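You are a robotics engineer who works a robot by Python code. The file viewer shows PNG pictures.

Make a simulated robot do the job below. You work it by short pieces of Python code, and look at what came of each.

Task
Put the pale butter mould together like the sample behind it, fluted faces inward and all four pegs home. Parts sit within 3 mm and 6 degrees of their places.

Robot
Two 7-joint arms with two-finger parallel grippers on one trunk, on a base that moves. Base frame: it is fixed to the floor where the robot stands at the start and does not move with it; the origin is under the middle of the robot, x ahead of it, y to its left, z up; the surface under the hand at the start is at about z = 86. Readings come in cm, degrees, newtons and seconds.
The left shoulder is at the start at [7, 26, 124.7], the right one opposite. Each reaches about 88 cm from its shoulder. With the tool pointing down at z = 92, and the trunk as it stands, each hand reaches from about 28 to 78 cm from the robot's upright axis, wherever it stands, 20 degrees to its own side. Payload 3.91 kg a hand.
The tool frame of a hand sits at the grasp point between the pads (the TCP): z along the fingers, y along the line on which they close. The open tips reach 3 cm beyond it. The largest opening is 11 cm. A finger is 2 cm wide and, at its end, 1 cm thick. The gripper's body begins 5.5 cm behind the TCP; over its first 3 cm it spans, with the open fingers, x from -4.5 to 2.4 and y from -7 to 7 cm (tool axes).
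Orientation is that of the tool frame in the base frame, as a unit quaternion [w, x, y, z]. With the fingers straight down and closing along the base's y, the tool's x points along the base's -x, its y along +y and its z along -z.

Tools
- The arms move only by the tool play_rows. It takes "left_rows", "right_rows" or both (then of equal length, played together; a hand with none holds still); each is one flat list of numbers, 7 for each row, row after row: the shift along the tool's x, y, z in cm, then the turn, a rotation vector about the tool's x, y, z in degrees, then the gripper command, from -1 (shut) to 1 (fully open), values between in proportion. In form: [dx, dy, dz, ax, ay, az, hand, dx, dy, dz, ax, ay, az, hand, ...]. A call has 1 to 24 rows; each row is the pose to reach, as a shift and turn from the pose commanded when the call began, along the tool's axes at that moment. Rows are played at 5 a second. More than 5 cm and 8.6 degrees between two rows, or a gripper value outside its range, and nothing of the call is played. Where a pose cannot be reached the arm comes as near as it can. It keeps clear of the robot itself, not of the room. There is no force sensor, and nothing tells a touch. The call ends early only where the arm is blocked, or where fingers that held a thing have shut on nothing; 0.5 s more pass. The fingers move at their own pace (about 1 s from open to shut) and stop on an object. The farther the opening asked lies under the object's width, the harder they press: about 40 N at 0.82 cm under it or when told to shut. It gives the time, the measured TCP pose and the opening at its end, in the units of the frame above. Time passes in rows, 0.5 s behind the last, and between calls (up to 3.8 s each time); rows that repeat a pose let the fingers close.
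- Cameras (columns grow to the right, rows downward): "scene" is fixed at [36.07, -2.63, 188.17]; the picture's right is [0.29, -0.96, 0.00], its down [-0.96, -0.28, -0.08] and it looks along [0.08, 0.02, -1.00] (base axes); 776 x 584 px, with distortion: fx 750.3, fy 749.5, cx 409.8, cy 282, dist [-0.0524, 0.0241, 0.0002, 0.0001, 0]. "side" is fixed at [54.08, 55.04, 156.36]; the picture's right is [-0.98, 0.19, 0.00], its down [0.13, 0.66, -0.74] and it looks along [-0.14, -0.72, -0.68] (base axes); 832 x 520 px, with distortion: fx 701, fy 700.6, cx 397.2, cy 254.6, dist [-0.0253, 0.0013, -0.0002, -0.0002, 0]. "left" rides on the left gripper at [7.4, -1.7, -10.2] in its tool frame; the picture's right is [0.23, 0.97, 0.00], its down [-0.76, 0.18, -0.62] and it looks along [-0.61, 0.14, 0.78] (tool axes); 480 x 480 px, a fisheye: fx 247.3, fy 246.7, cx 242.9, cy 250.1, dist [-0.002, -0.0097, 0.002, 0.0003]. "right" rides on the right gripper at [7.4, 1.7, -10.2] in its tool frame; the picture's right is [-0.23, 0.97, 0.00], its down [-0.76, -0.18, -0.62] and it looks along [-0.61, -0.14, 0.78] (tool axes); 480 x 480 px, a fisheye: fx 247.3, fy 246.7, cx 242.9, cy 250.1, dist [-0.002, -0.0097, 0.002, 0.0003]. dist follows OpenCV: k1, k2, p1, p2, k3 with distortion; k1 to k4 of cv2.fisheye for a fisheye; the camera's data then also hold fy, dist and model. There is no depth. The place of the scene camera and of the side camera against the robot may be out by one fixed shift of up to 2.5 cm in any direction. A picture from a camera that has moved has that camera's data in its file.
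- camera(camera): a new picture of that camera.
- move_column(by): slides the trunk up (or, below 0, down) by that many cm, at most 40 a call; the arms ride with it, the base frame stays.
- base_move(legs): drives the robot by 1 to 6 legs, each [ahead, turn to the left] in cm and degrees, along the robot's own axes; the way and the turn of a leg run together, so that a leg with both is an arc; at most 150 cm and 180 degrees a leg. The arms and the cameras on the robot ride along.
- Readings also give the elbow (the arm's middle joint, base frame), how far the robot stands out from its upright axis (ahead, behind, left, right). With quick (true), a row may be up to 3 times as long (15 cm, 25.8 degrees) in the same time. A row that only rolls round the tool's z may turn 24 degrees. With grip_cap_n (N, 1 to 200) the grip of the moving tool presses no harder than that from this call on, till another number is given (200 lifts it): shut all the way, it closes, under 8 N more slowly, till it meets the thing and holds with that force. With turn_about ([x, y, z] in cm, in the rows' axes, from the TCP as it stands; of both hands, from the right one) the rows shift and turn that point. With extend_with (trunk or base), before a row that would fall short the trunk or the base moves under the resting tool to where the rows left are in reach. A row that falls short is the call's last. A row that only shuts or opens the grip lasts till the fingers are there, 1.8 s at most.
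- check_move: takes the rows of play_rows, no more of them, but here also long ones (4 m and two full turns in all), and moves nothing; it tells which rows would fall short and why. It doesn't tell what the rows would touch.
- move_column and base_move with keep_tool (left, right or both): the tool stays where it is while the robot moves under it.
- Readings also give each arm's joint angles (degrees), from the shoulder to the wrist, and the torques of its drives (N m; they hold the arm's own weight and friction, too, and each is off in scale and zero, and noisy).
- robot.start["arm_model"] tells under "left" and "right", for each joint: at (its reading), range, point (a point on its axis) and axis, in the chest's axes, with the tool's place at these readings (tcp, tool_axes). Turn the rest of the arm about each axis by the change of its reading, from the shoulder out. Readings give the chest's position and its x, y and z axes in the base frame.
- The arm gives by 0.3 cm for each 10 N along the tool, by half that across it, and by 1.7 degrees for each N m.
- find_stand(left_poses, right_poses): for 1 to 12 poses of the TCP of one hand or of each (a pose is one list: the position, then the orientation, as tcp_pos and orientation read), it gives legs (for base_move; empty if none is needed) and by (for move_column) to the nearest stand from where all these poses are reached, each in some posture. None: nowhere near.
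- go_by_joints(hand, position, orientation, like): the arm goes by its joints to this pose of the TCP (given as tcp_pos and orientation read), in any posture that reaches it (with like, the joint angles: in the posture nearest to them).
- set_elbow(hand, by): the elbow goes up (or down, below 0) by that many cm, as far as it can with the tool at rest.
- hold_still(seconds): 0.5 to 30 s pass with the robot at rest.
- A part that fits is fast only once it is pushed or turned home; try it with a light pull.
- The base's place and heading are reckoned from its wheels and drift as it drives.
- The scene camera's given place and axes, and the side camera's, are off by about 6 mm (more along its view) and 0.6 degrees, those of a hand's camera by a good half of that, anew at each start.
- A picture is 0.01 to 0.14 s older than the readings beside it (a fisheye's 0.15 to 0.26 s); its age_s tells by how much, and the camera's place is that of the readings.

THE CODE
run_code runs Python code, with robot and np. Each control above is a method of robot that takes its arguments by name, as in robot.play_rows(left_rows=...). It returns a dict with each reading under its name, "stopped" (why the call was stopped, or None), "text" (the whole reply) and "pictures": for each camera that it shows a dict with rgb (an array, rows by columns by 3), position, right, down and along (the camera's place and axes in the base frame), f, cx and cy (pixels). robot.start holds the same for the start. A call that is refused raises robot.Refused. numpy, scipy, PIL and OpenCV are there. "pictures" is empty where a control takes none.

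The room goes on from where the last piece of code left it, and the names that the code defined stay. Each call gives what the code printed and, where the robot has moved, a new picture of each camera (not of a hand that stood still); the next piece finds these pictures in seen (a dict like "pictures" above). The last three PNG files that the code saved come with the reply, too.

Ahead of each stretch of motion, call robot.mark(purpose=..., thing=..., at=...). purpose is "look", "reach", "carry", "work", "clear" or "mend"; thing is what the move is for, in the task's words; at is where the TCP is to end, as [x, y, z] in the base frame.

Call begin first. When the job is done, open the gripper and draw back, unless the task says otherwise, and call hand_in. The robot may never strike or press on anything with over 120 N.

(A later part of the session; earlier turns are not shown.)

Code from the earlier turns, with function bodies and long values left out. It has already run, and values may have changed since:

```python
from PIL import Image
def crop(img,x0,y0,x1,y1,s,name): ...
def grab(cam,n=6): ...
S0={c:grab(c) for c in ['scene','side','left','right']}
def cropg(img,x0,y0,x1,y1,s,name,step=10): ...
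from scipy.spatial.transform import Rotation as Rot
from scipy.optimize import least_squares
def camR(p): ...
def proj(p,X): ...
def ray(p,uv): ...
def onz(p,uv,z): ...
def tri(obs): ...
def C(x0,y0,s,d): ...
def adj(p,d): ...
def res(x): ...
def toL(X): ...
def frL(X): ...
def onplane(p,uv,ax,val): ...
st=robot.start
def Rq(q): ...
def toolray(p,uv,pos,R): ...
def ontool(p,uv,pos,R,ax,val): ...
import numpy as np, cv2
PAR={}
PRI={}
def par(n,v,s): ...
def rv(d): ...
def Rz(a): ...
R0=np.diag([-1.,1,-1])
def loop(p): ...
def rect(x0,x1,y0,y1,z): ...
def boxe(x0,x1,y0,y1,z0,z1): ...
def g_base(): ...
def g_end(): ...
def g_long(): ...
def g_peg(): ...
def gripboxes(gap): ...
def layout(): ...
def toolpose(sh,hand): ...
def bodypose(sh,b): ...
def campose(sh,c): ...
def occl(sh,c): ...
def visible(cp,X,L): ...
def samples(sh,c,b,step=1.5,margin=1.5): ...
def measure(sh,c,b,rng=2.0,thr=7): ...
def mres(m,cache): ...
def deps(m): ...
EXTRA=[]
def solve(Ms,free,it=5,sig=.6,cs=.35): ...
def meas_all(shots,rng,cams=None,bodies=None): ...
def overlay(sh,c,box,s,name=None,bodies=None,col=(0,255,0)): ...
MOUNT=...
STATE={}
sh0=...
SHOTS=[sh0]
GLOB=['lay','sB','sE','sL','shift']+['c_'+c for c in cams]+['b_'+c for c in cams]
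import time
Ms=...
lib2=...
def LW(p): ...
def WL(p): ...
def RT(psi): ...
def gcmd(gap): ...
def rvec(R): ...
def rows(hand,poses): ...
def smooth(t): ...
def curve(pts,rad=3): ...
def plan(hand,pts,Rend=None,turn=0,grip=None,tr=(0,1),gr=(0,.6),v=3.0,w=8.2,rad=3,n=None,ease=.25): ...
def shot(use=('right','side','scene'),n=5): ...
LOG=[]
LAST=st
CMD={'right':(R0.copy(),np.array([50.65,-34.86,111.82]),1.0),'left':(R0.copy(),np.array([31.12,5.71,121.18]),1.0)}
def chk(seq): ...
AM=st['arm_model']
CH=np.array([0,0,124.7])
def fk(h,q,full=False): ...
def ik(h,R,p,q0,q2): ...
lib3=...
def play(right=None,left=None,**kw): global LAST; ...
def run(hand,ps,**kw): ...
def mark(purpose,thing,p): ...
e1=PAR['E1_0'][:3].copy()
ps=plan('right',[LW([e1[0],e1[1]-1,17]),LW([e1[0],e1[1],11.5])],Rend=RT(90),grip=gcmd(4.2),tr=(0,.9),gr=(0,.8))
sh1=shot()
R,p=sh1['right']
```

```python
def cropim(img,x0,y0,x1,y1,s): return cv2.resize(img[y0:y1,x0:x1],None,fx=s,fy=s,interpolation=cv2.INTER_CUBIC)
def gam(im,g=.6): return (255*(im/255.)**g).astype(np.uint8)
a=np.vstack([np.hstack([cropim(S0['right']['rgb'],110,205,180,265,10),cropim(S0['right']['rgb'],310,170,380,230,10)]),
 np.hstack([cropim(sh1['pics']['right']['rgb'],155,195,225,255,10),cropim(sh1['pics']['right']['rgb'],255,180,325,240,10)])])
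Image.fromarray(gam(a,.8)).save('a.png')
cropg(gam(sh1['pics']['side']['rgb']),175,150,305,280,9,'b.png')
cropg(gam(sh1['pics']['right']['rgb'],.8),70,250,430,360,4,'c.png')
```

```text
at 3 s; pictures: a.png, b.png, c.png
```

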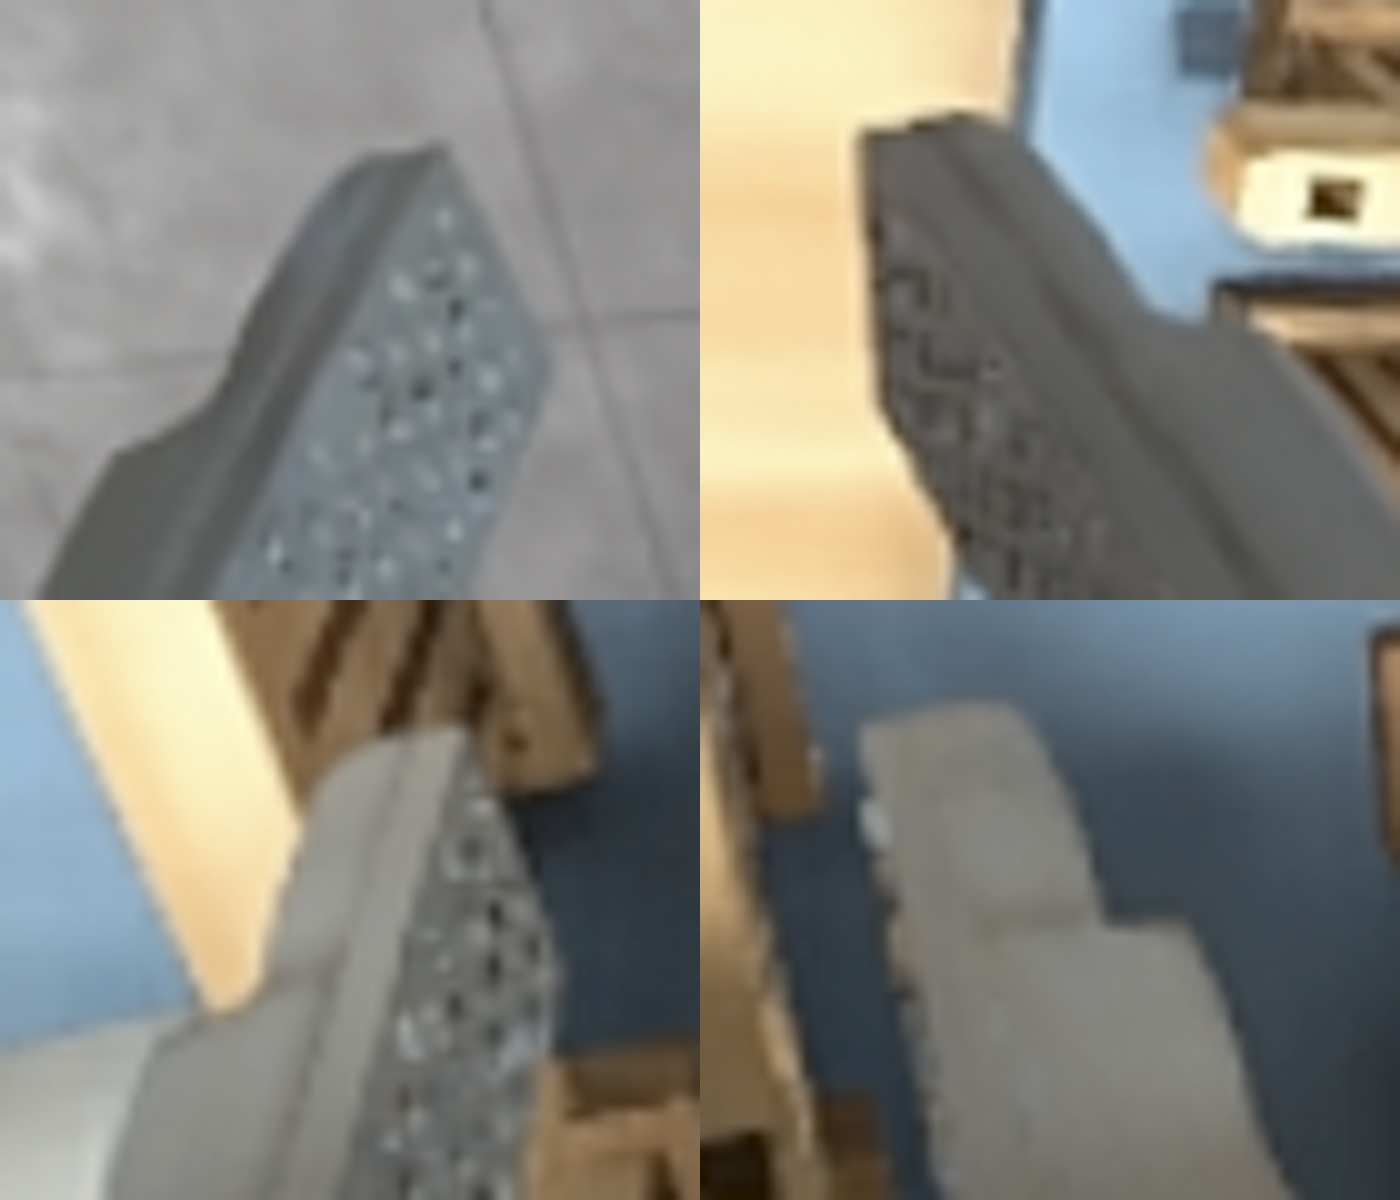

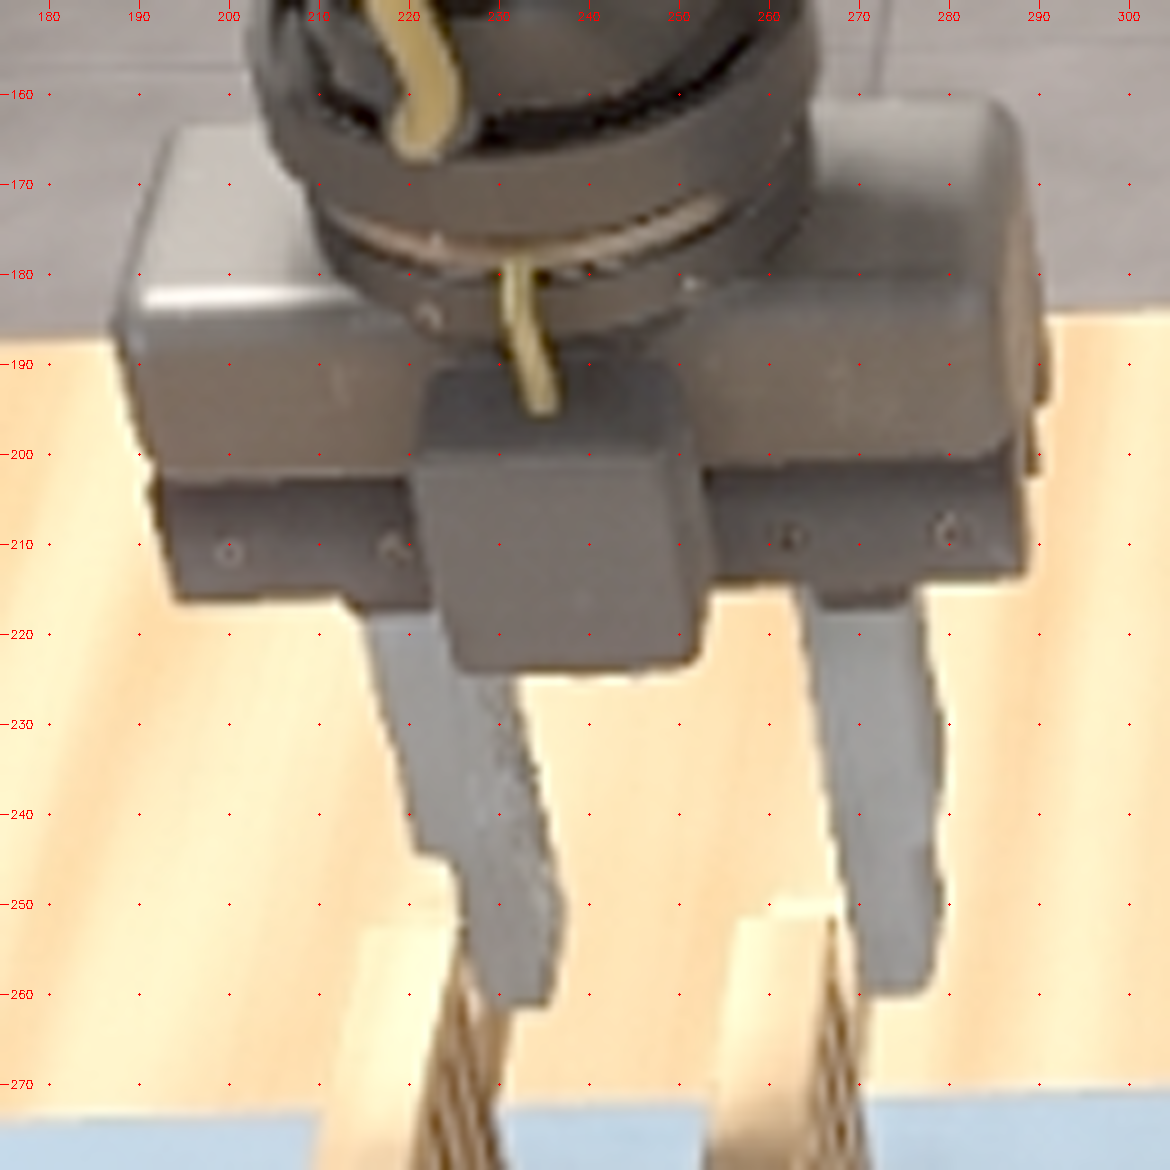

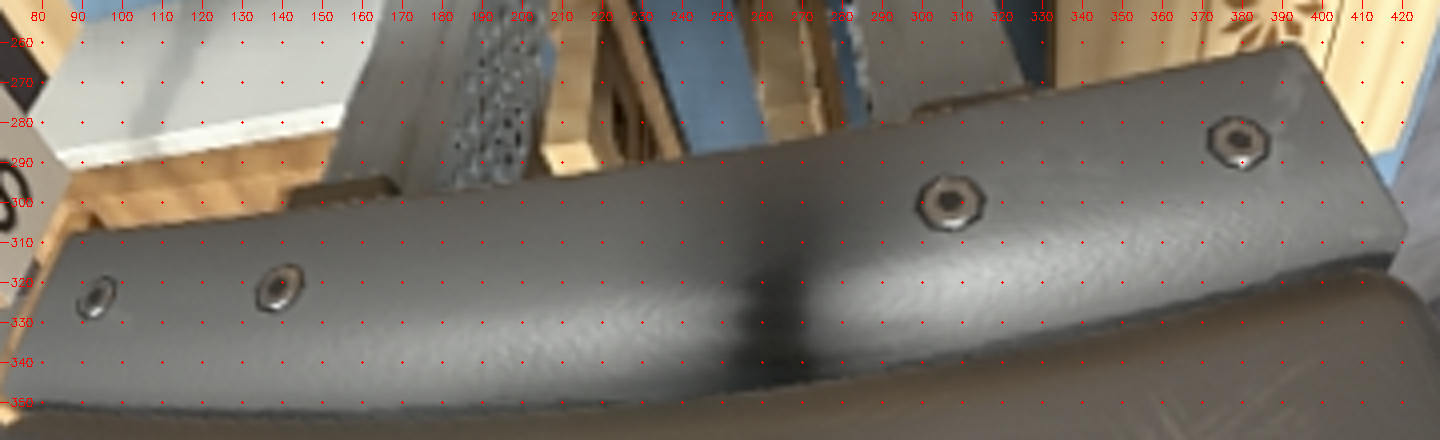

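```python
def nomR(s):
    al=np.array([-7.4,-1.7*s,0.]); al/=np.linalg.norm(al); r=np.array([al[1],-al[0],0]); a=np.radians(38.45)
    along=al*np.sin(a)+np.array([0,0,np.cos(a)]); return np.array([r,np.cross(along,r),along])
MOUNT={'right':(nomR(1),np.array([7.4,1.7,-10.2])),'left':(nomR(-1),np.array([7.4,-1.7,-10.2]))}; print(MOUNT['right'])
par('sG',[.95,3.0,2.3,5.5,-5.5,-6.4,2.3,4.6,2.38,0],[.1,.05,.15,.3,.1,.3,.3,.3,.06,.05])
def gpt(n,gap):
    px,tz,rx,ry,rz,sz,s1,s2,sx,po=PAR['sG']; k,a,b=n
    return np.array({'f':(a*px,b*(gap/2+po),tz),'r':(a*rx,b*ry,rz),'s1':(a*sx,b*s1,sz),'s2':(a*sx,b*s2,sz)}[k])
def gobs(sh,c,hand,d,sig=.35):
    ks=list(d); uv=np.array([d[k] for k in ks])
    def f():
        R,o=toolpose(sh,hand); X=np.array([gpt(k,sh[hand+'_gap']) for k in ks])@R.T+o
        return ((proj(campose(sh,c),X)-uv)/sig).ravel()
    EXTRA.append((f,{'sG','c_'+c,'shift',sh[hand+'_k']}))
def pobs(sh,c,d,sig=.5):
    def f():
        X=np.array([bodypose(sh,b)[0]@np.array(p,float)+bodypose(sh,b)[1] for b,p in d]); return ((proj(campose(sh,c),X)-np.array(list(d.values())))/sig).ravel()
    return (f,set(PAR))
EXTRA.clear()
gobs(sh0,'right','right',{**C(110,205,10,{('f',1,-1):(444,141),('f',-1,-1):(555,372)}),**C(310,170,10,{('f',1,1):(158,129),('f',-1,1):(178,402)})})
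gobs(sh1,'right','right',{**C(155,195,10,{('f',1,-1):(470,124),('f',-1,-1):(566,372)}),**C(255,180,10,{('f',1,1):(158,119)}),**C(70,250,4,{('s2',1,-1):(95,298),('s1',1,-1):(279,288),('s1',1,1):(951,202),('s2',1,1):(1239,141),('r',1,-1):(65,232),('r',1,1):(1299,39)})})
gobs(sh1,'side','right',C(175,150,9,{('r',-1,-1):(175,604),('r',-1,1):(1028,577),('s2',-1,-1):(229,552),('s1',-1,-1):(393,547),('s1',-1,1):(789,537),('s2',-1,1):(950,531),('f',-1,-1):(551,1008),('f',-1,1):(863,997)}))
EXTRA.append(pobs(sh1,'right',C(0,0,3,{('E1',(0,-5.01,-1.99)):(688,375),('E2',(0,-5.01,-1.99)):(473,437),('E1',(0,5.01,-1.99)):(776,709),('B',(0,-3.78,0)):(1179,681),('B',(0,0,0)):(1165,758),('B',(7.82,-9.64,0)):(998,582),('B',(-7.82,-9.64,0)):(1342,531)})))
sh1['use']=['right']
GLOB+=['sG']
def allfree(): return GLOB+[s[h+'_k'] for s in SHOTS for h in('left','right')]+[v[1] for s in SHOTS for v in s['state'].values()]
sd=solve(Ms,allfree(),6); print([np.round(f()*.35,1) for f,_ in EXTRA]); EXTRA.pop()
for rng in(2,1.5,1.2):
    Ms=meas_all(SHOTS,rng,bodies='BEL'); sd=solve(Ms,allfree(),3)
for k in sd:
    if k[0]!='P': print(k,PAR[k],sd[k])
def rep(Ms): print([(m['sh'].get('i',0),m['c'],m['b'],len(m['I']),round(float(np.median(abs(mres(m,{})))),2)) for m in Ms])
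rep(Ms); print([np.round(f()*.35,1) for f,_ in EXTRA])
def intool(sh,b,h='right'):
    R,o=bodypose(sh,b);A,p=toolpose(sh,h); return A.T@R,(o-p)@A
print(intool(sh1,'E1'))
overlay(sh1,'right',(120,80,480,300),4,'a.png');
```

```text
(array([[-0.224,  0.975,  0.   ],
       [-0.763, -0.175, -0.622],
       [-0.606, -0.139,  0.783]]), array([  7.4,   1.7, -10.2]))
[array([-0. , -0.1,  0.3, -0.1, -0. , -0. , -0.4,  0.2]), array([-0.1, -0.2, -0.3,  0.2,  0.2,  0.6,  0.1, -0.1, -0.1, -0. , -0.1, -0. ,  0.1, -0.1,  0.1,  0.1,  0. , -0.2]), array([-0. , -0.1, -0.1,  0. ,  0.3, -0.1,  0.1, -0.1, -0.1, -0.3,  0.1, -0.2, -0.1,  0. , -0. ,  0.2]), array([-0.3, -0.5, -0.2, -0.1, -0.3,  0.7,  0.2,  0.5,  0.7, -0.8,  0.2, -0.4,  0.4,  0.8])]
lay [46.472  2.945 88.794 -8.33 ] [0.068 0.081 0.085 0.095]
sB [7.746 9.547 3.363 5.903 7.44  3.745 0.861 1.145 0.436 2.379 1.556 0.336] [0.019 0.023 0.015 0.016 0.02  0.017 0.031 0.041 0.075 0.096 0.063 0.022]
sE [0.681 3.236 7.06  1.973 3.731 6.15  6.9   4.93  0.474 0.354] [0.004 0.012 0.2   0.02  0.038 0.001 0.001 0.017 0.012 0.009]
sL [0.572 9.138 6.5   6.663 0.791 1.89  3.797] [0.004 0.024 0.2   0.029 0.024 0.046 0.055]
shift [ 1.287 -0.598  0.643] [0.317 0.336 0.327]
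c_scene [ 0.224  0.211  0.131  0.212 -0.34  -0.368] [0.3   0.319 0.284 0.157 0.127 0.097]
c_side [-0.133 -0.254 -0.085 -0.138  0.078 -0.073] [0.298 0.316 0.283 0.062 0.071 0.094]
c_left [ 0.184 -0.113 -0.046  0.24  -0.006 -0.366] [0.139 0.158 0.137 0.167 0.158 0.141]
c_right [ 0.175  0.288 -0.225 -0.025 -0.445  0.284] [0.025 0.017 0.053 0.052 0.076 0.069]
b_scene [0.057] [0.032]
b_side [0.053] [0.034]
b_left [0.255] [0.042]
b_right [0.109] [0.031]
sG [ 0.988  3.028  2.367  5.46  -5.563 -6.396  2.507  4.571  2.388  0.083] [0.01  0.044 0.03  0.026 0.051 0.051 0.014 0.022 0.026 0.013]
tl0 [-0.014 -0.009  0.004 -0.024 -0.005  0.042] [0.068 0.068 0.068 0.096 0.096 0.096]
tr0 [-0.014 -0.021 -0.164 -0.178  0.098 -0.091] [0.056 0.058 0.057 0.079 0.083 0.071]
tl1 [0. 0. 0. 0. 0. 0.] [0.07 0.07 0.07 0.1  0.1  0.1 ]
tr1 [ 0.026  0.031  0.157 -0.076  0.228  0.058] [0.056 0.056 0.057 0.076 0.068 0.073]
E1_0 [ 15.892 -13.929   6.163   0.169  -0.104   0.102] [0.039 0.036 0.032 0.21  0.141 0.07 ]
E2_0 [ 21.348 -13.914   6.151   0.168  -0.337   0.003] [0.053 0.037 0.037 0.248 0.206 0.111]
L1_0 [15.909  3.959  5.477 -0.004 -0.119 -0.02 ] [0.039 0.019 0.032 0.148 0.179 0.054]
L2_0 [21.373  3.976  5.502  0.108 -0.243 -0.027] [0.052 0.02  0.035 0.148 0.185 0.059]
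[(0, 'scene', 'B', 588, 0.08), (0, 'scene', 'E1', 165, 0.08), (0, 'scene', 'E2', 164, 0.08), (0, 'scene', 'L1', 231, 0.08), (0, 'scene', 'L2', 232, 0.08), (0, 'side', 'B', 628, 0.14), (0, 'side', 'E1', 132, 0.17), (0, 'side', 'E2', 127, 0.14), (0, 'side', 'L1', 273, 0.13), (0, 'side', 'L2', 279, 0.11), (0, 'left', 'B', 347, 0.09), (0, 'left', 'E1', 34, 0.15), (0, 'left', 'E2', 11, 0.24), (0, 'left', 'L1', 93, 0.15), (0, 'left', 'L2', 4, 0.43), (0, 'right', 'B', 153, 0.13), (0, 'right', 'E1', 118, 0.12), (0, 'right', 'E2', 55, 0.13), (0, 'right', 'L1', 64, 0.14), (0, 'right', 'L2', 78, 0.11), (1, 'right', 'B', 328, 0.17), (1, 'right', 'E1', 284, 0.19), (1, 'right', 'E2', 177, 0.13), (1, 'right', 'L1', 47, 0.49), (1, 'right', 'L2', 39, 0.15)]
[array([ 0.1, -0.1,  0.4, -0.1, -0. ,  0. , -0.3,  0.2]), array([-0. , -0.2, -0.2,  0.2,  0.3,  0.6,  0.1, -0.1, -0.1, -0. , -0. , -0.1,  0.1, -0.1,  0.1,  0.1,  0. , -0.2]), array([-0.2, -0.3, -0.1, -0.1,  0.1, -0.2, -0. , -0.2, -0.2, -0.4, -0. , -0.3, -0.3,  0.1, -0. ,  0.2])]
(array([[-0.003, -1.   ,  0.006],
       [-1.   ,  0.003,  0.004],
       [-0.004, -0.006, -1.   ]]), array([-0.046,  0.406,  5.201]))
at 3 s; pictures: a.png
```

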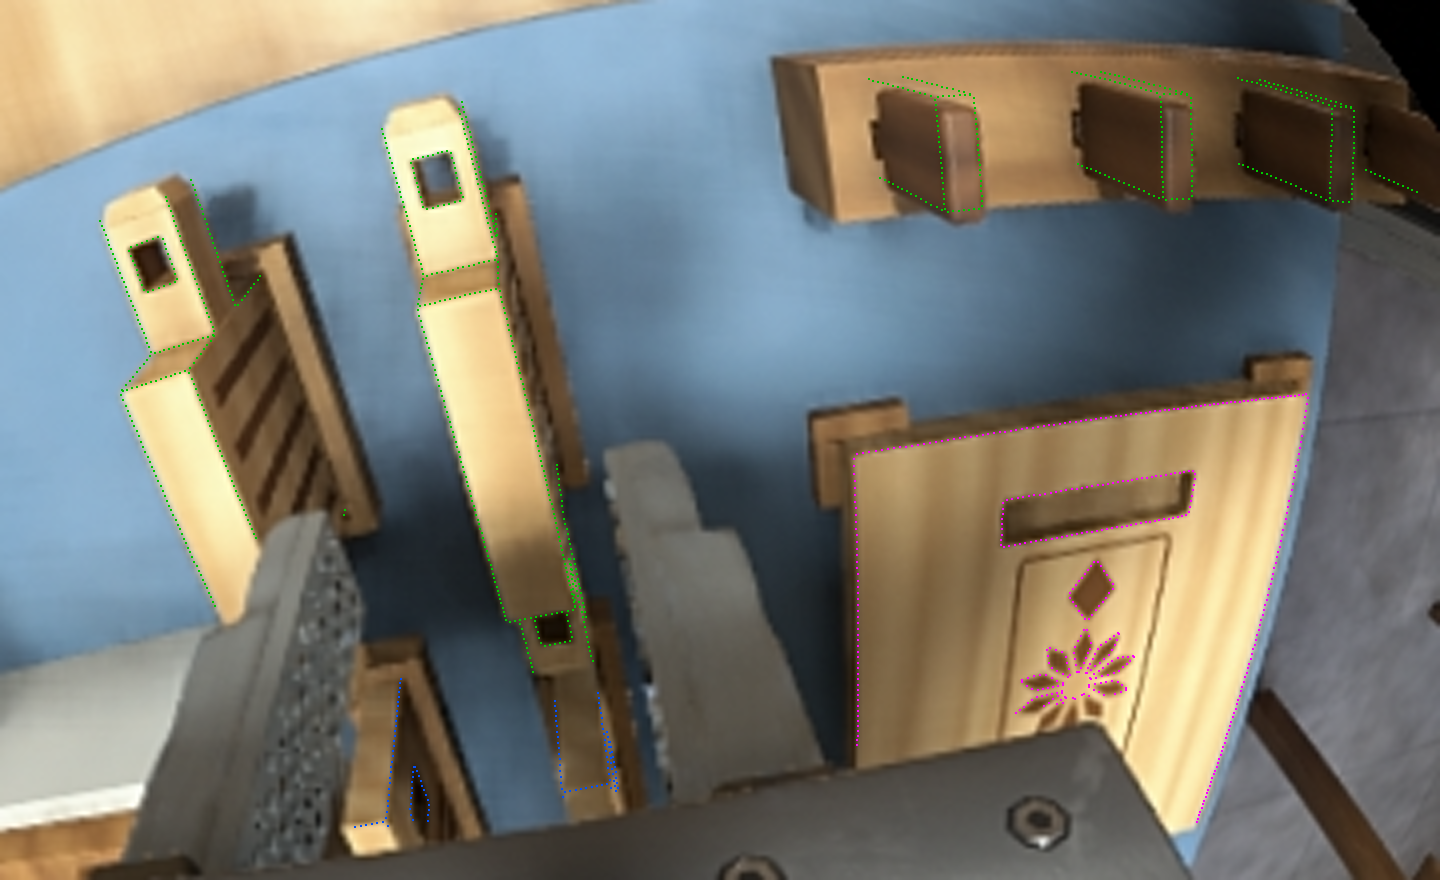

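```python
def aim(h,sh,R,p):
    A,o=toolpose(sh,h); Rc,pc,_=sh['cmd_'+h] if 'cmd_'+h in sh else sh['cmd']
    return R@A.T@Rc, pc+(p-o)
for b in('P1','P2','P3','P4'):
    PAR[b+'_0'][:2]*=.989; PRI[b+'_0'][0][:]=PAR[b+'_0']
e1=PAR['E1_0'][:3]
Rg,pg=aim('right',sh1,RT(90.05),LW(e1))
print(rvec(Rg@CMD['right'][0].T),pg-CMD['right'][1])
ps=plan('right',[pg+[0,0,2.5],pg],Rend=Rg,grip=gcmd(3.0),v=1.6,gr=(0,1))
ps+=[(Rg,pg,gcmd(3.0)),(Rg,pg,-1.)]
mark('reach','near end piece of the butter mould',pg)
r=run('right',ps,grip_cap_n=20)
_shot=shot
def shot(use=('right','side','scene'),fit=None):
    sh=_shot(use); sh['cmd_left']=CMD['left']; sh['cmd_right']=CMD['right']; sh['use']=list(fit or [c for c in use if c!='scene'])
    for h in('left','right'): PRI[sh[h+'_k']][1][:]=[.12]*3+[.18]*3
    return sh
for s in SHOTS:
    for h in('left','right'): PRI[s[h+'_k']][1][:]=[.12]*3+[.18]*3
def seed(sh,prev,h):
    A,o=toolpose(prev,h); Rc,pc,_=prev.get('cmd_'+h,prev.get('cmd')); R2,p2,_=sh['cmd_'+h]
    R=R2@Rc.T@A; p=o+p2-pc; PAR[sh[h+'_k']][:]=np.r_[p-sh[h][1],rvec(R@sh[h][0].T)]
def attach(sh,b,fr,key,sg=[.3]*3+[1.5]*3):
    R,o=bodypose(sh,b); A,p=layout() if fr=='L' else toolpose(sh,fr)
    Rr=A.T@R; Rn=np.round(Rr); par(key,[*((o-p)@A),0,0,0],sg); PAR[key][3:]=rvec(Rr@Rn.T)
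    STATE[b]=sh['state'][b]=(fr,key,Rn)
def fitshot(sh,free,rngs=(4,3,2,1.5,1.2),bodies='BEL'):
    for rng in rngs:
        M=meas_all([sh],rng,bodies=bodies); sd=solve(M,free,3,cs=max(.35,rng/4))
    for k in sd: print(k,PAR[k],sd[k])
    rep(M); return M
sh2=shot(); seed(sh2,sh1,'right'); attach(sh2,'E1','right','E1_g')
M=fitshot(sh2,['tr2','E1_g'])
def inlay(sh,b):
    R,o=bodypose(sh,b);A,p=layout(); Rr=A.T@R; return (o-p)@A,rvec(Rr@np.round(Rr).T)
print(inlay(sh2,'E1'))
overlay(sh2,'right',(80,40,480,300),3,'a.png');
```

```text
[ 0.163 -0.153  0.099] [-0.409  0.09  -5.2  ]
right t 5.7 tcpL [ 15.869 -14.105   6.016] err [-0.022 -0.059 -0.026] [-0.076  0.228 -0.224] gap 1.36 
  q [103.5, 7.5, -127.6, 76.8, -57.6, 20.9, 79.3] tau [25.22, 0.73, 3.52, 0.71, -0.02, -0.21, 0.06] chest [-0.06, -0.04, 124.7] fk-cmd [-0.025 -0.053  0.099]
tr2 [-0.034  0.05  -0.118 -0.273 -0.221  0.019] [0.012 0.006 0.014 0.071 0.063 0.03 ]
E1_g [-0.139 -0.005 -0.23  -0.159  0.015 -0.012] [0.009 0.007 0.023 0.128 0.238 0.09 ]
[(2, 'right', 'B', 277, 0.14), (2, 'right', 'E1', 233, 0.15), (2, 'right', 'E2', 271, 0.11), (2, 'side', 'B', 630, 0.14), (2, 'side', 'E1', 69, 0.17), (2, 'side', 'E2', 122, 0.14), (2, 'side', 'L1', 269, 0.14), (2, 'side', 'L2', 279, 0.11)]
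(array([ 15.834, -13.921,   6.128]), array([-0.178, -0.013, -0.076]))
at 6 s; pictures: scene, right, side, a.png
```

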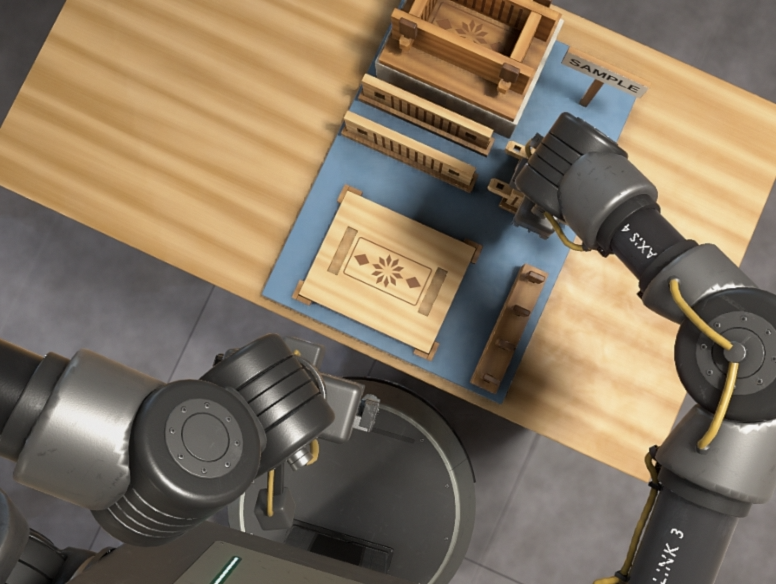

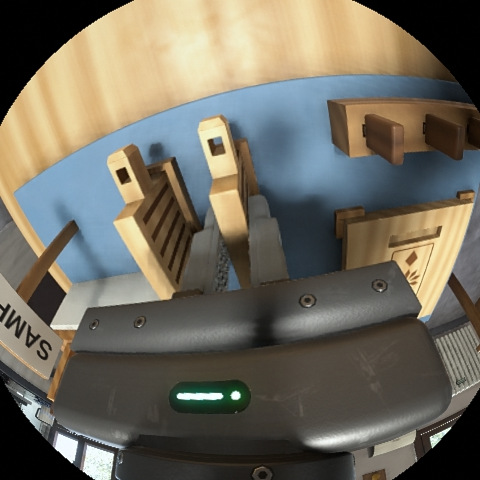

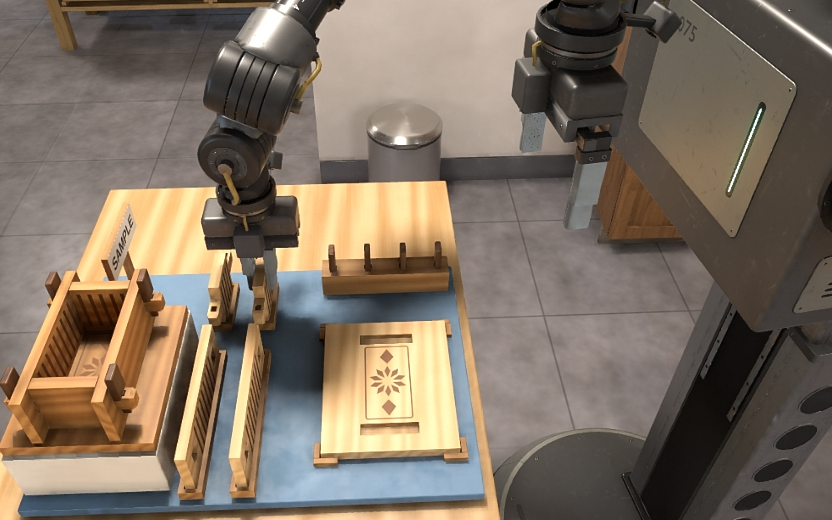

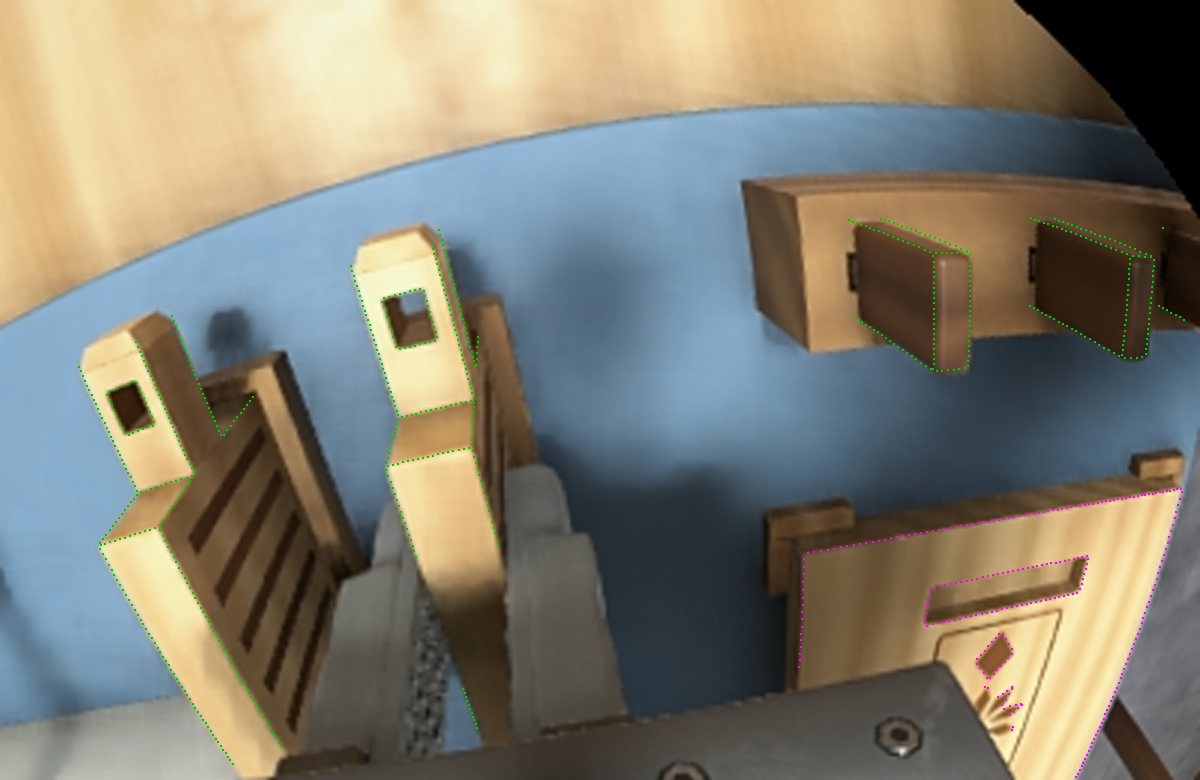

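```python
def toolfor(b,pL,yawL,tilt=None):
    fr,k,Rn=STATE[b]; d=PAR[k]; Rb=rv(d[3:])@Rn; RL_,O_=layout()
    R=RL_@Rz(yawL)@Rb.T; return R,LW(pL)-R@d[:3]
gv=(PAR['sB'][3]+PAR['sB'][4])/2
Rt,pt=toolfor('E1',[0,gv,7.8],90)
c=WL(CMD['right'][1])
ps=plan('right',[LW([c[0],c[1],14]),LW([0,gv,13.5]),pt],turn=90,Rend=RT(180),tr=(.2,.85),rad=3.5)
print(len(ps),robot.check_move(right_rows=rows('right',ps))['text'])
mark('carry','end piece, to the left groove of the base',pt)
r=run('right',ps)
sh3=shot()
M=fitshot(sh3,['tr3'])
print(inlay(sh3,'E1'))
overlay(sh3,'right',(80,40,480,300),3,'a.png');overlay(sh3,'side',(300,290,480,470),6,'b.png');
```

```text
18 every row is in reach
right t 9.8 tcpL [0.152 6.819 7.646] err [0.035 0.149 0.076] [ 0.351  0.089 -0.045] gap 1.35 
  q [106.5, -18.3, -120.3, 79.9, -56.8, 21.5, 18.7] tau [20.97, 4.87, 3.7, 0.85, 0.1, -0.32, 0.07] chest [-0.05, -0.02, 124.67] fk-cmd [0.069 0.086 0.01 ]
tr3 [ 0.107 -0.297 -0.306 -0.022 -0.012 -0.055] [0.009 0.006 0.008 0.037 0.056 0.027]
[(3, 'right', 'B', 829, 0.14), (3, 'right', 'E1', 239, 0.21), (3, 'right', 'L1', 7, 0.19), (3, 'side', 'B', 268, 0.14), (3, 'side', 'E1', 177, 0.34), (3, 'side', 'E2', 127, 0.15), (3, 'side', 'L1', 271, 0.13), (3, 'side', 'L2', 279, 0.11)]
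(array([0.163, 6.545, 7.571]), array([ 0.156,  0.108, -0.088]))
at 10 s; pictures: scene, right, side, a.png, b.png
```

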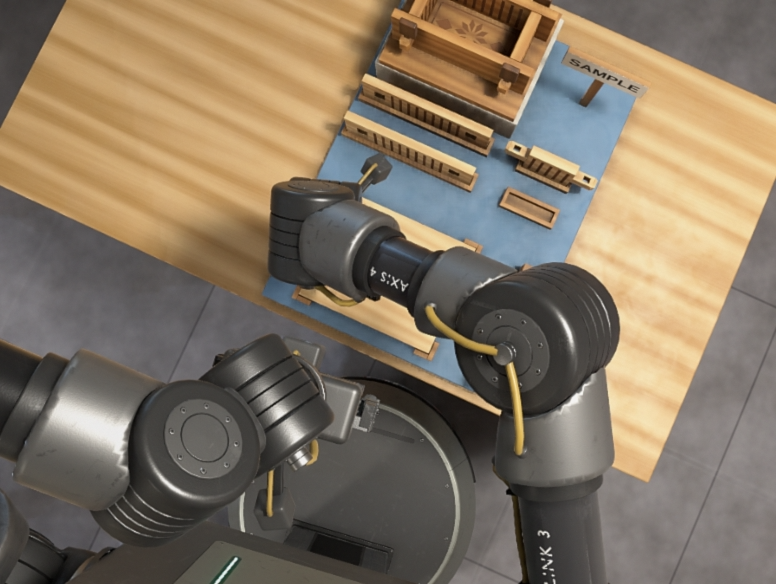

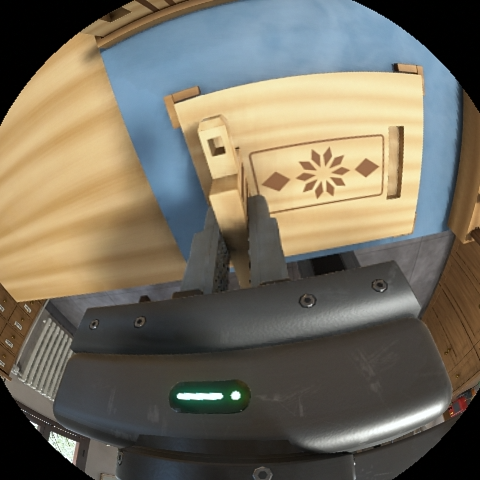

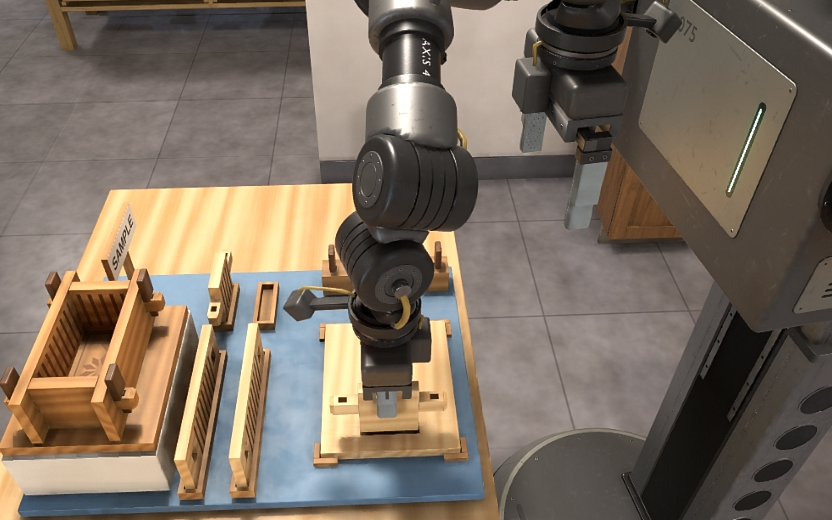

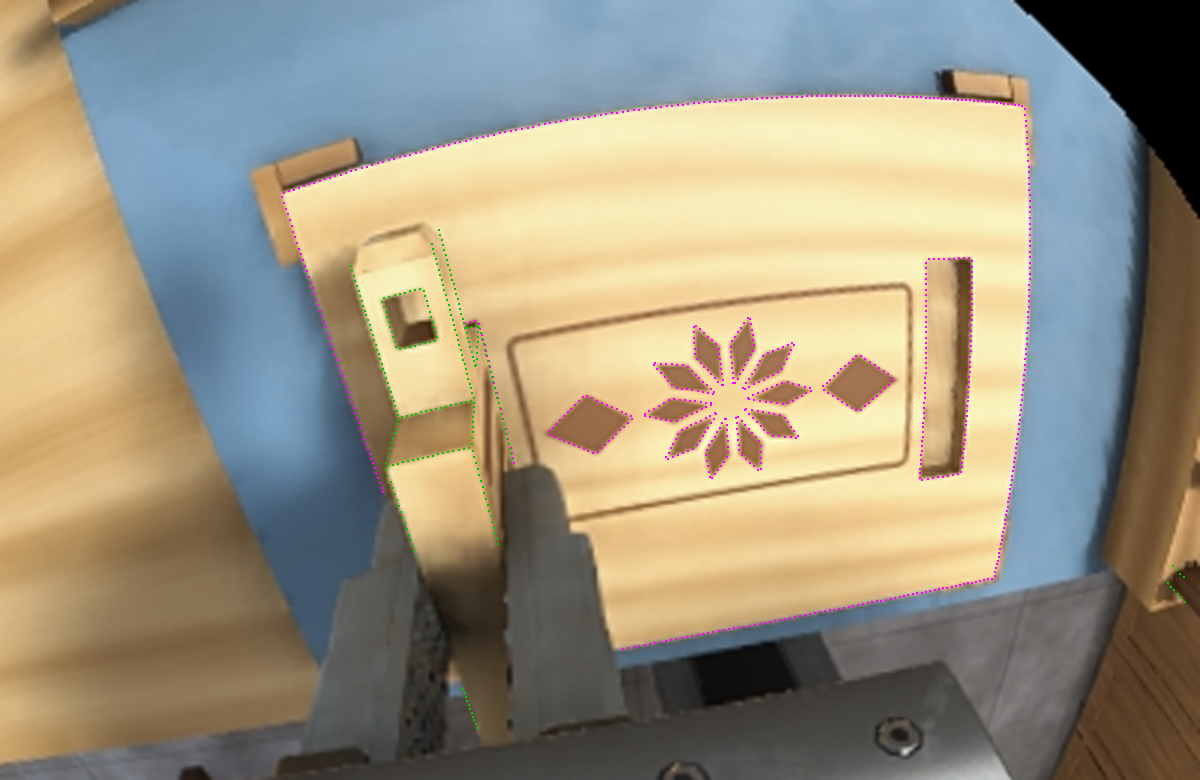

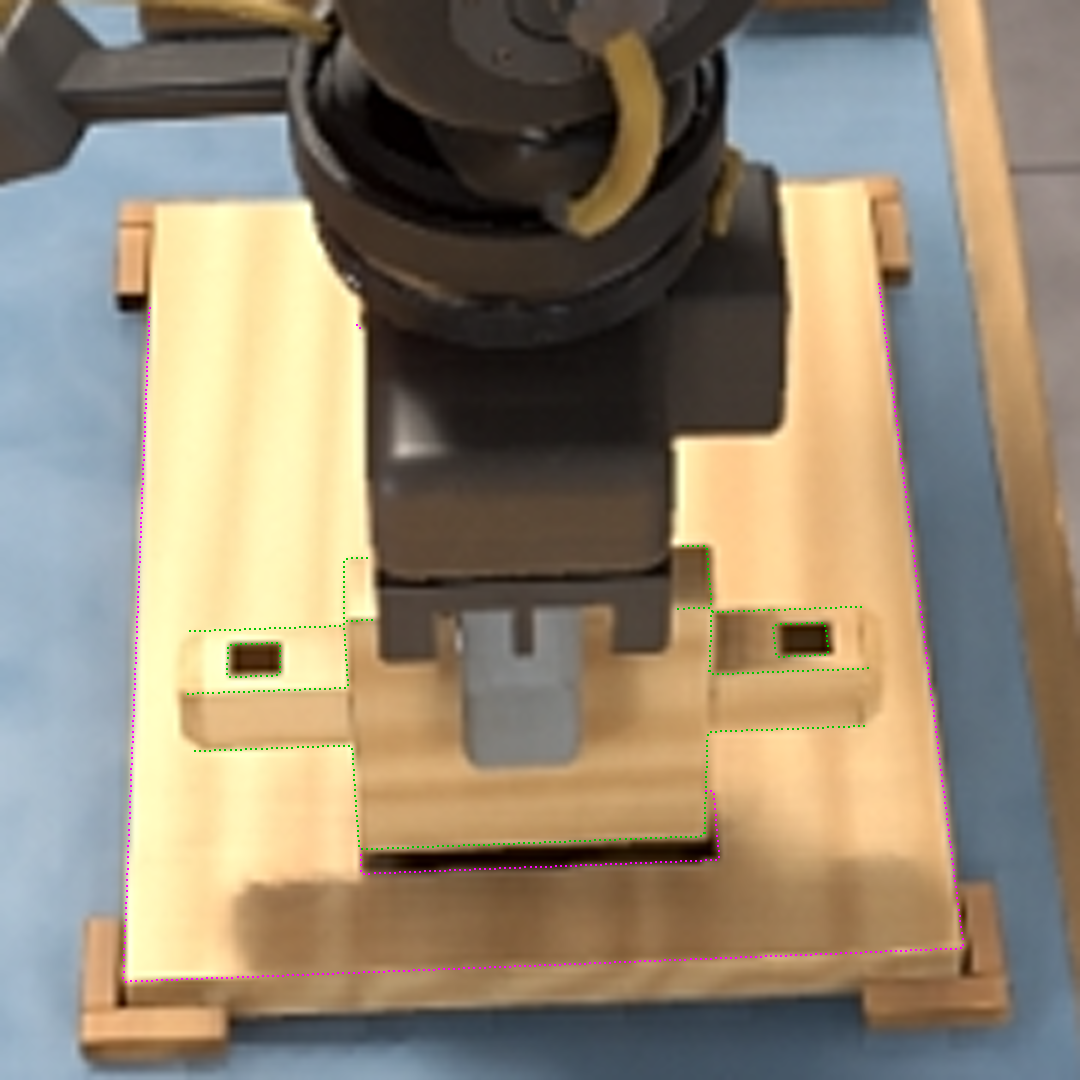

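```python
PAR['sE'][5]=PRI['sE'][0][5]=5.95; PAR['sE'][6]=PRI['sE'][0][6]=6.6
def fitall(rngs=(1.5,1.2,1.2),bodies='BEL',show=None):
    global Ms
    for rng in rngs:
        Ms=[m for m in meas_all(SHOTS,rng,bodies=bodies) if not(m['c'] in('side','scene') and m['sh'] is not sh0 and (m['b']=='B' or m['sh']['state'][m['b']][1].endswith('_0')))]
        sd=solve(Ms,allfree(),2)
    for k in sd:
        if (show and k in show) or (not show and k[0]!='P' and k[:2]!='tl'): print(k,PAR[k],sd[k])
    rep([m for m in Ms if m['sh'] is SHOTS[-1]])
t0=time.time();fitall();print(time.time()-t0)
print(inlay(sh3,'E1'))
for s in SHOTS[1:]:
    A,o=toolpose(s,'right'); print('fit-cmd',o-s['cmd'][1],rvec(A@s['cmd'][0].T))
overlay(sh3,'side',(320,370,460,450),10,'b.png');overlay(sh3,'right',(180,100,420,220),6,'a.png');
```

```text
lay [46.428  3.014 88.905 -8.324] [0.067 0.071 0.083 0.096]
sB [7.754 9.557 3.366 5.913 7.446 3.759 0.871 1.15  0.56  2.321 1.552 0.361] [0.018 0.022 0.012 0.015 0.018 0.013 0.018 0.024 0.035 0.036 0.025 0.01 ]
sE [0.681 3.25  7.184 1.981 3.75  5.95  6.6   4.942 0.475 0.36 ] [0.003 0.01  0.032 0.011 0.022 0.001 0.001 0.014 0.005 0.004]
sL [0.573 9.15  6.5   6.672 0.791 1.892 3.782] [0.004 0.023 0.2   0.028 0.024 0.046 0.055]
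shift [ 1.431 -0.526  0.783] [0.315 0.329 0.328]
c_scene [ 0.196  0.141  0.194  0.247 -0.245 -0.367] [0.3   0.317 0.283 0.155 0.124 0.099]
c_side [-0.094 -0.178 -0.138 -0.183  0.238 -0.102] [0.299 0.314 0.282 0.054 0.064 0.096]
c_left [ 0.165 -0.066 -0.157  0.177  0.046 -0.322] [0.153 0.168 0.153 0.195 0.187 0.177]
c_right [ 0.181  0.29  -0.223 -0.026 -0.449  0.283] [0.024 0.017 0.052 0.052 0.075 0.069]
b_scene [0.05] [0.026]
b_side [0.056] [0.026]
b_left [0.217] [0.043]
b_right [0.1] [0.024]
sG [ 0.989  3.038  2.368  5.465 -5.557 -6.391  2.51   4.576  2.388  0.085] [0.01  0.044 0.03  0.026 0.051 0.05  0.014 0.022 0.026 0.013]
tr0 [ 0.002  0.037 -0.099 -0.143  0.2   -0.103] [0.079 0.082 0.082 0.114 0.111 0.092]
tr1 [ 0.019  0.089  0.259 -0.149  0.384  0.035] [0.063 0.062 0.063 0.091 0.077 0.085]
tr2 [-0.058  0.102 -0.02  -0.267 -0.142  0.009] [0.063 0.062 0.064 0.1   0.083 0.086]
tr3 [ 0.068 -0.21  -0.188 -0.092 -0.004 -0.048] [0.071 0.078 0.064 0.077 0.09  0.087]
E1_0 [ 15.914 -13.934   6.132   0.08   -0.006   0.061] [0.038 0.034 0.029 0.207 0.133 0.069]
E2_0 [ 21.369 -13.923   6.122   0.03   -0.316  -0.043] [0.05  0.035 0.032 0.181 0.156 0.098]
L1_0 [15.936  3.966  5.442  0.077  0.055 -0.026] [0.038 0.017 0.032 0.136 0.166 0.045]
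L2_0 [21.404  3.976  5.454  0.103 -0.107 -0.042] [0.05  0.019 0.034 0.146 0.184 0.056]
E1_g [-0.144  0.006 -0.253  0.053 -0.157 -0.044] [0.016 0.008 0.05  0.1   0.13  0.09 ]
[(3, 'right', 'B', 806, 0.13), (3, 'right', 'E1', 232, 0.17), (3, 'right', 'L1', 7, 0.17), (3, 'side', 'E1', 175, 0.16)]
2.4713969230651855
(array([0.16 , 6.552, 7.6  ]), array([ 0.297,  0.279, -0.055]))
fit-cmd [0.018 0.17  0.223] [-0.236  0.309 -0.09 ]
fit-cmd [-0.08   0.043 -0.046] [-0.342  0.085 -0.216]
fit-cmd [ 0.103 -0.061 -0.112] [ 0.259  0.085 -0.093]
at 10 s; pictures: b.png, a.png
```

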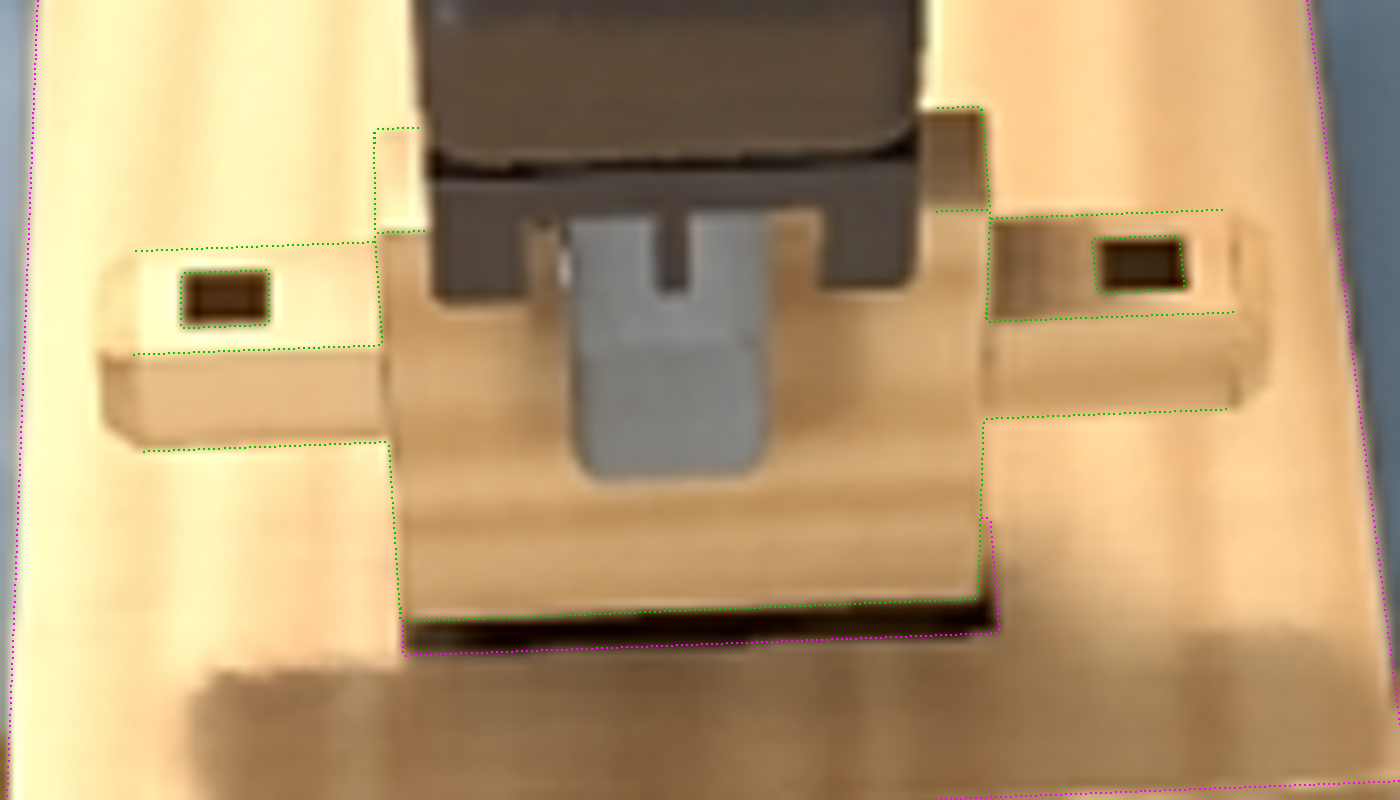

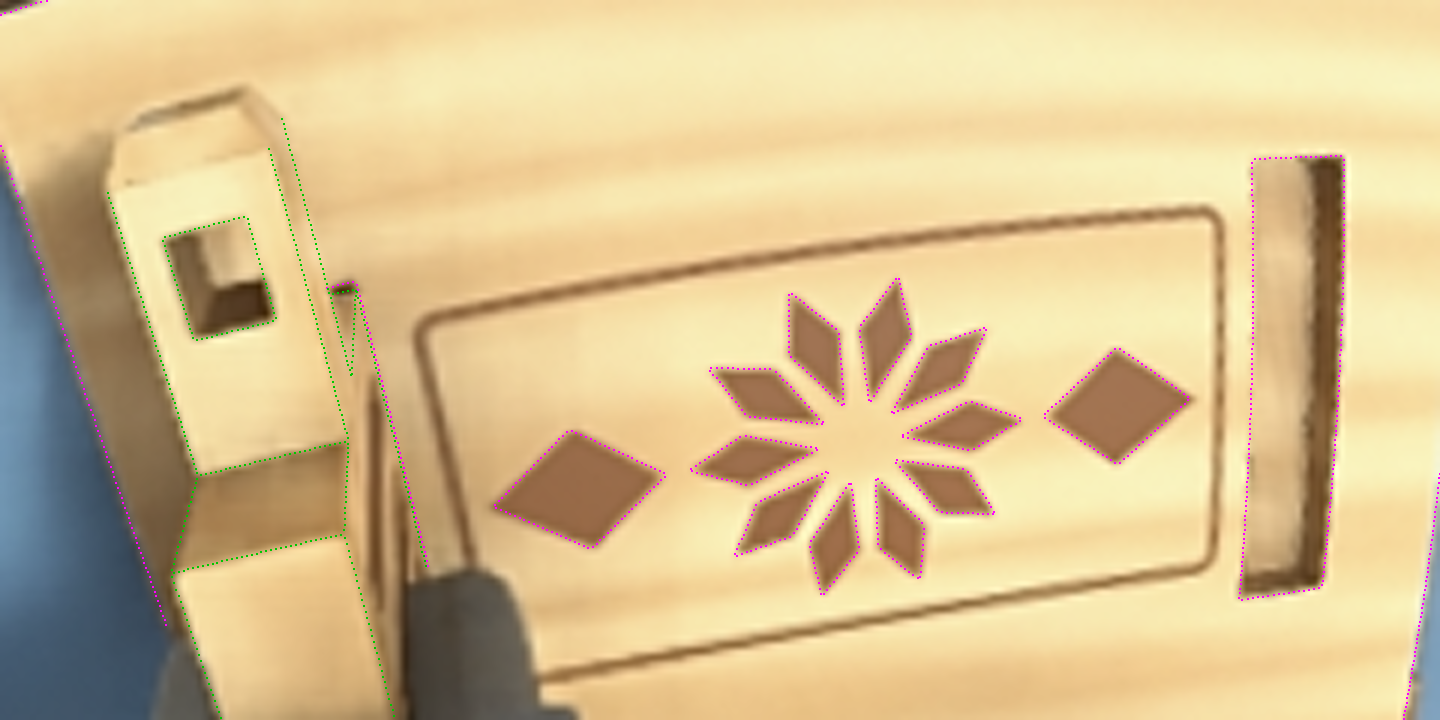

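```python
gv=(PAR['sB'][3]+PAR['sB'][4])/2
def lin(h,R,p,n,g=None):
    Rc,pc,g0=CMD[h]; g=g0 if g is None else g; w=rvec(R@Rc.T)
    return [(rv(w*t)@Rc,pc+(p-pc)*t,g0+(g-g0)*t) for t in np.arange(1,n+1)/n]
def foot(sh,b,H):
    R,o=bodypose(sh,b); return WL(o+R@[0,0,-H])
Rt,pt=aim('right',sh3,*toolfor('E1',[0,gv,7.38],90))
mark('carry','end piece, into the left groove of the base',pt-[0,0,.85])
r=run('right',lin('right',Rt,pt,2))
sh4=shot(); seed(sh4,sh3,'right'); M=fitshot(sh4,['tr4'],(2,1.5,1.2))
print(inlay(sh4,'E1'),foot(sh4,'E1',7.18),gv)
overlay(sh4,'side',(320,370,460,450),8,'b.png');
q=campose(sh3,'right')
for uv in [(1312,300),(1302,500)]:
    v=ray(q,np.array([180,100])+np.array(uv)/6-.5)@layout()[0]; o=WL(q['position']); print(o+v*(-7.446-o[1])/v[1])
```

```text
right t 10.7 tcpL [0.007 6.667 7.245] err [-0.036 -0.059  0.005] [ 0.106  0.249 -0.101] gap 1.35 
  q [106.4, -18.8, -120.5, 79.9, -57.1, 21.3, 19.1] tau [21.94, 5.74, 3.77, 1.06, -0.07, -0.27, 0.11] chest [-0.04, -0.03, 124.67] fk-cmd [ 0.015 -0.04   0.002]
tr4 [ 0.124 -0.037 -0.17  -0.011 -0.01  -0.046] [0.008 0.006 0.007 0.035 0.056 0.027]
[(4, 'right', 'B', 824, 0.13), (4, 'right', 'E1', 239, 0.18), (4, 'right', 'L1', 4, 0.08), (4, 'side', 'B', 265, 0.14), (4, 'side', 'E1', 175, 0.21), (4, 'side', 'E2', 126, 0.17), (4, 'side', 'L1', 272, 0.13), (4, 'side', 'L2', 277, 0.11)]
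(array([-0.009,  6.644,  7.328]), array([-0.185,  0.129, -0.054])) [-0.026  6.62   0.148] 6.679435825199154
[ 0.99  -7.446 -0.833]
[-2.263 -7.446 -0.83 ]
at 11 s; pictures: scene, side, b.png
```

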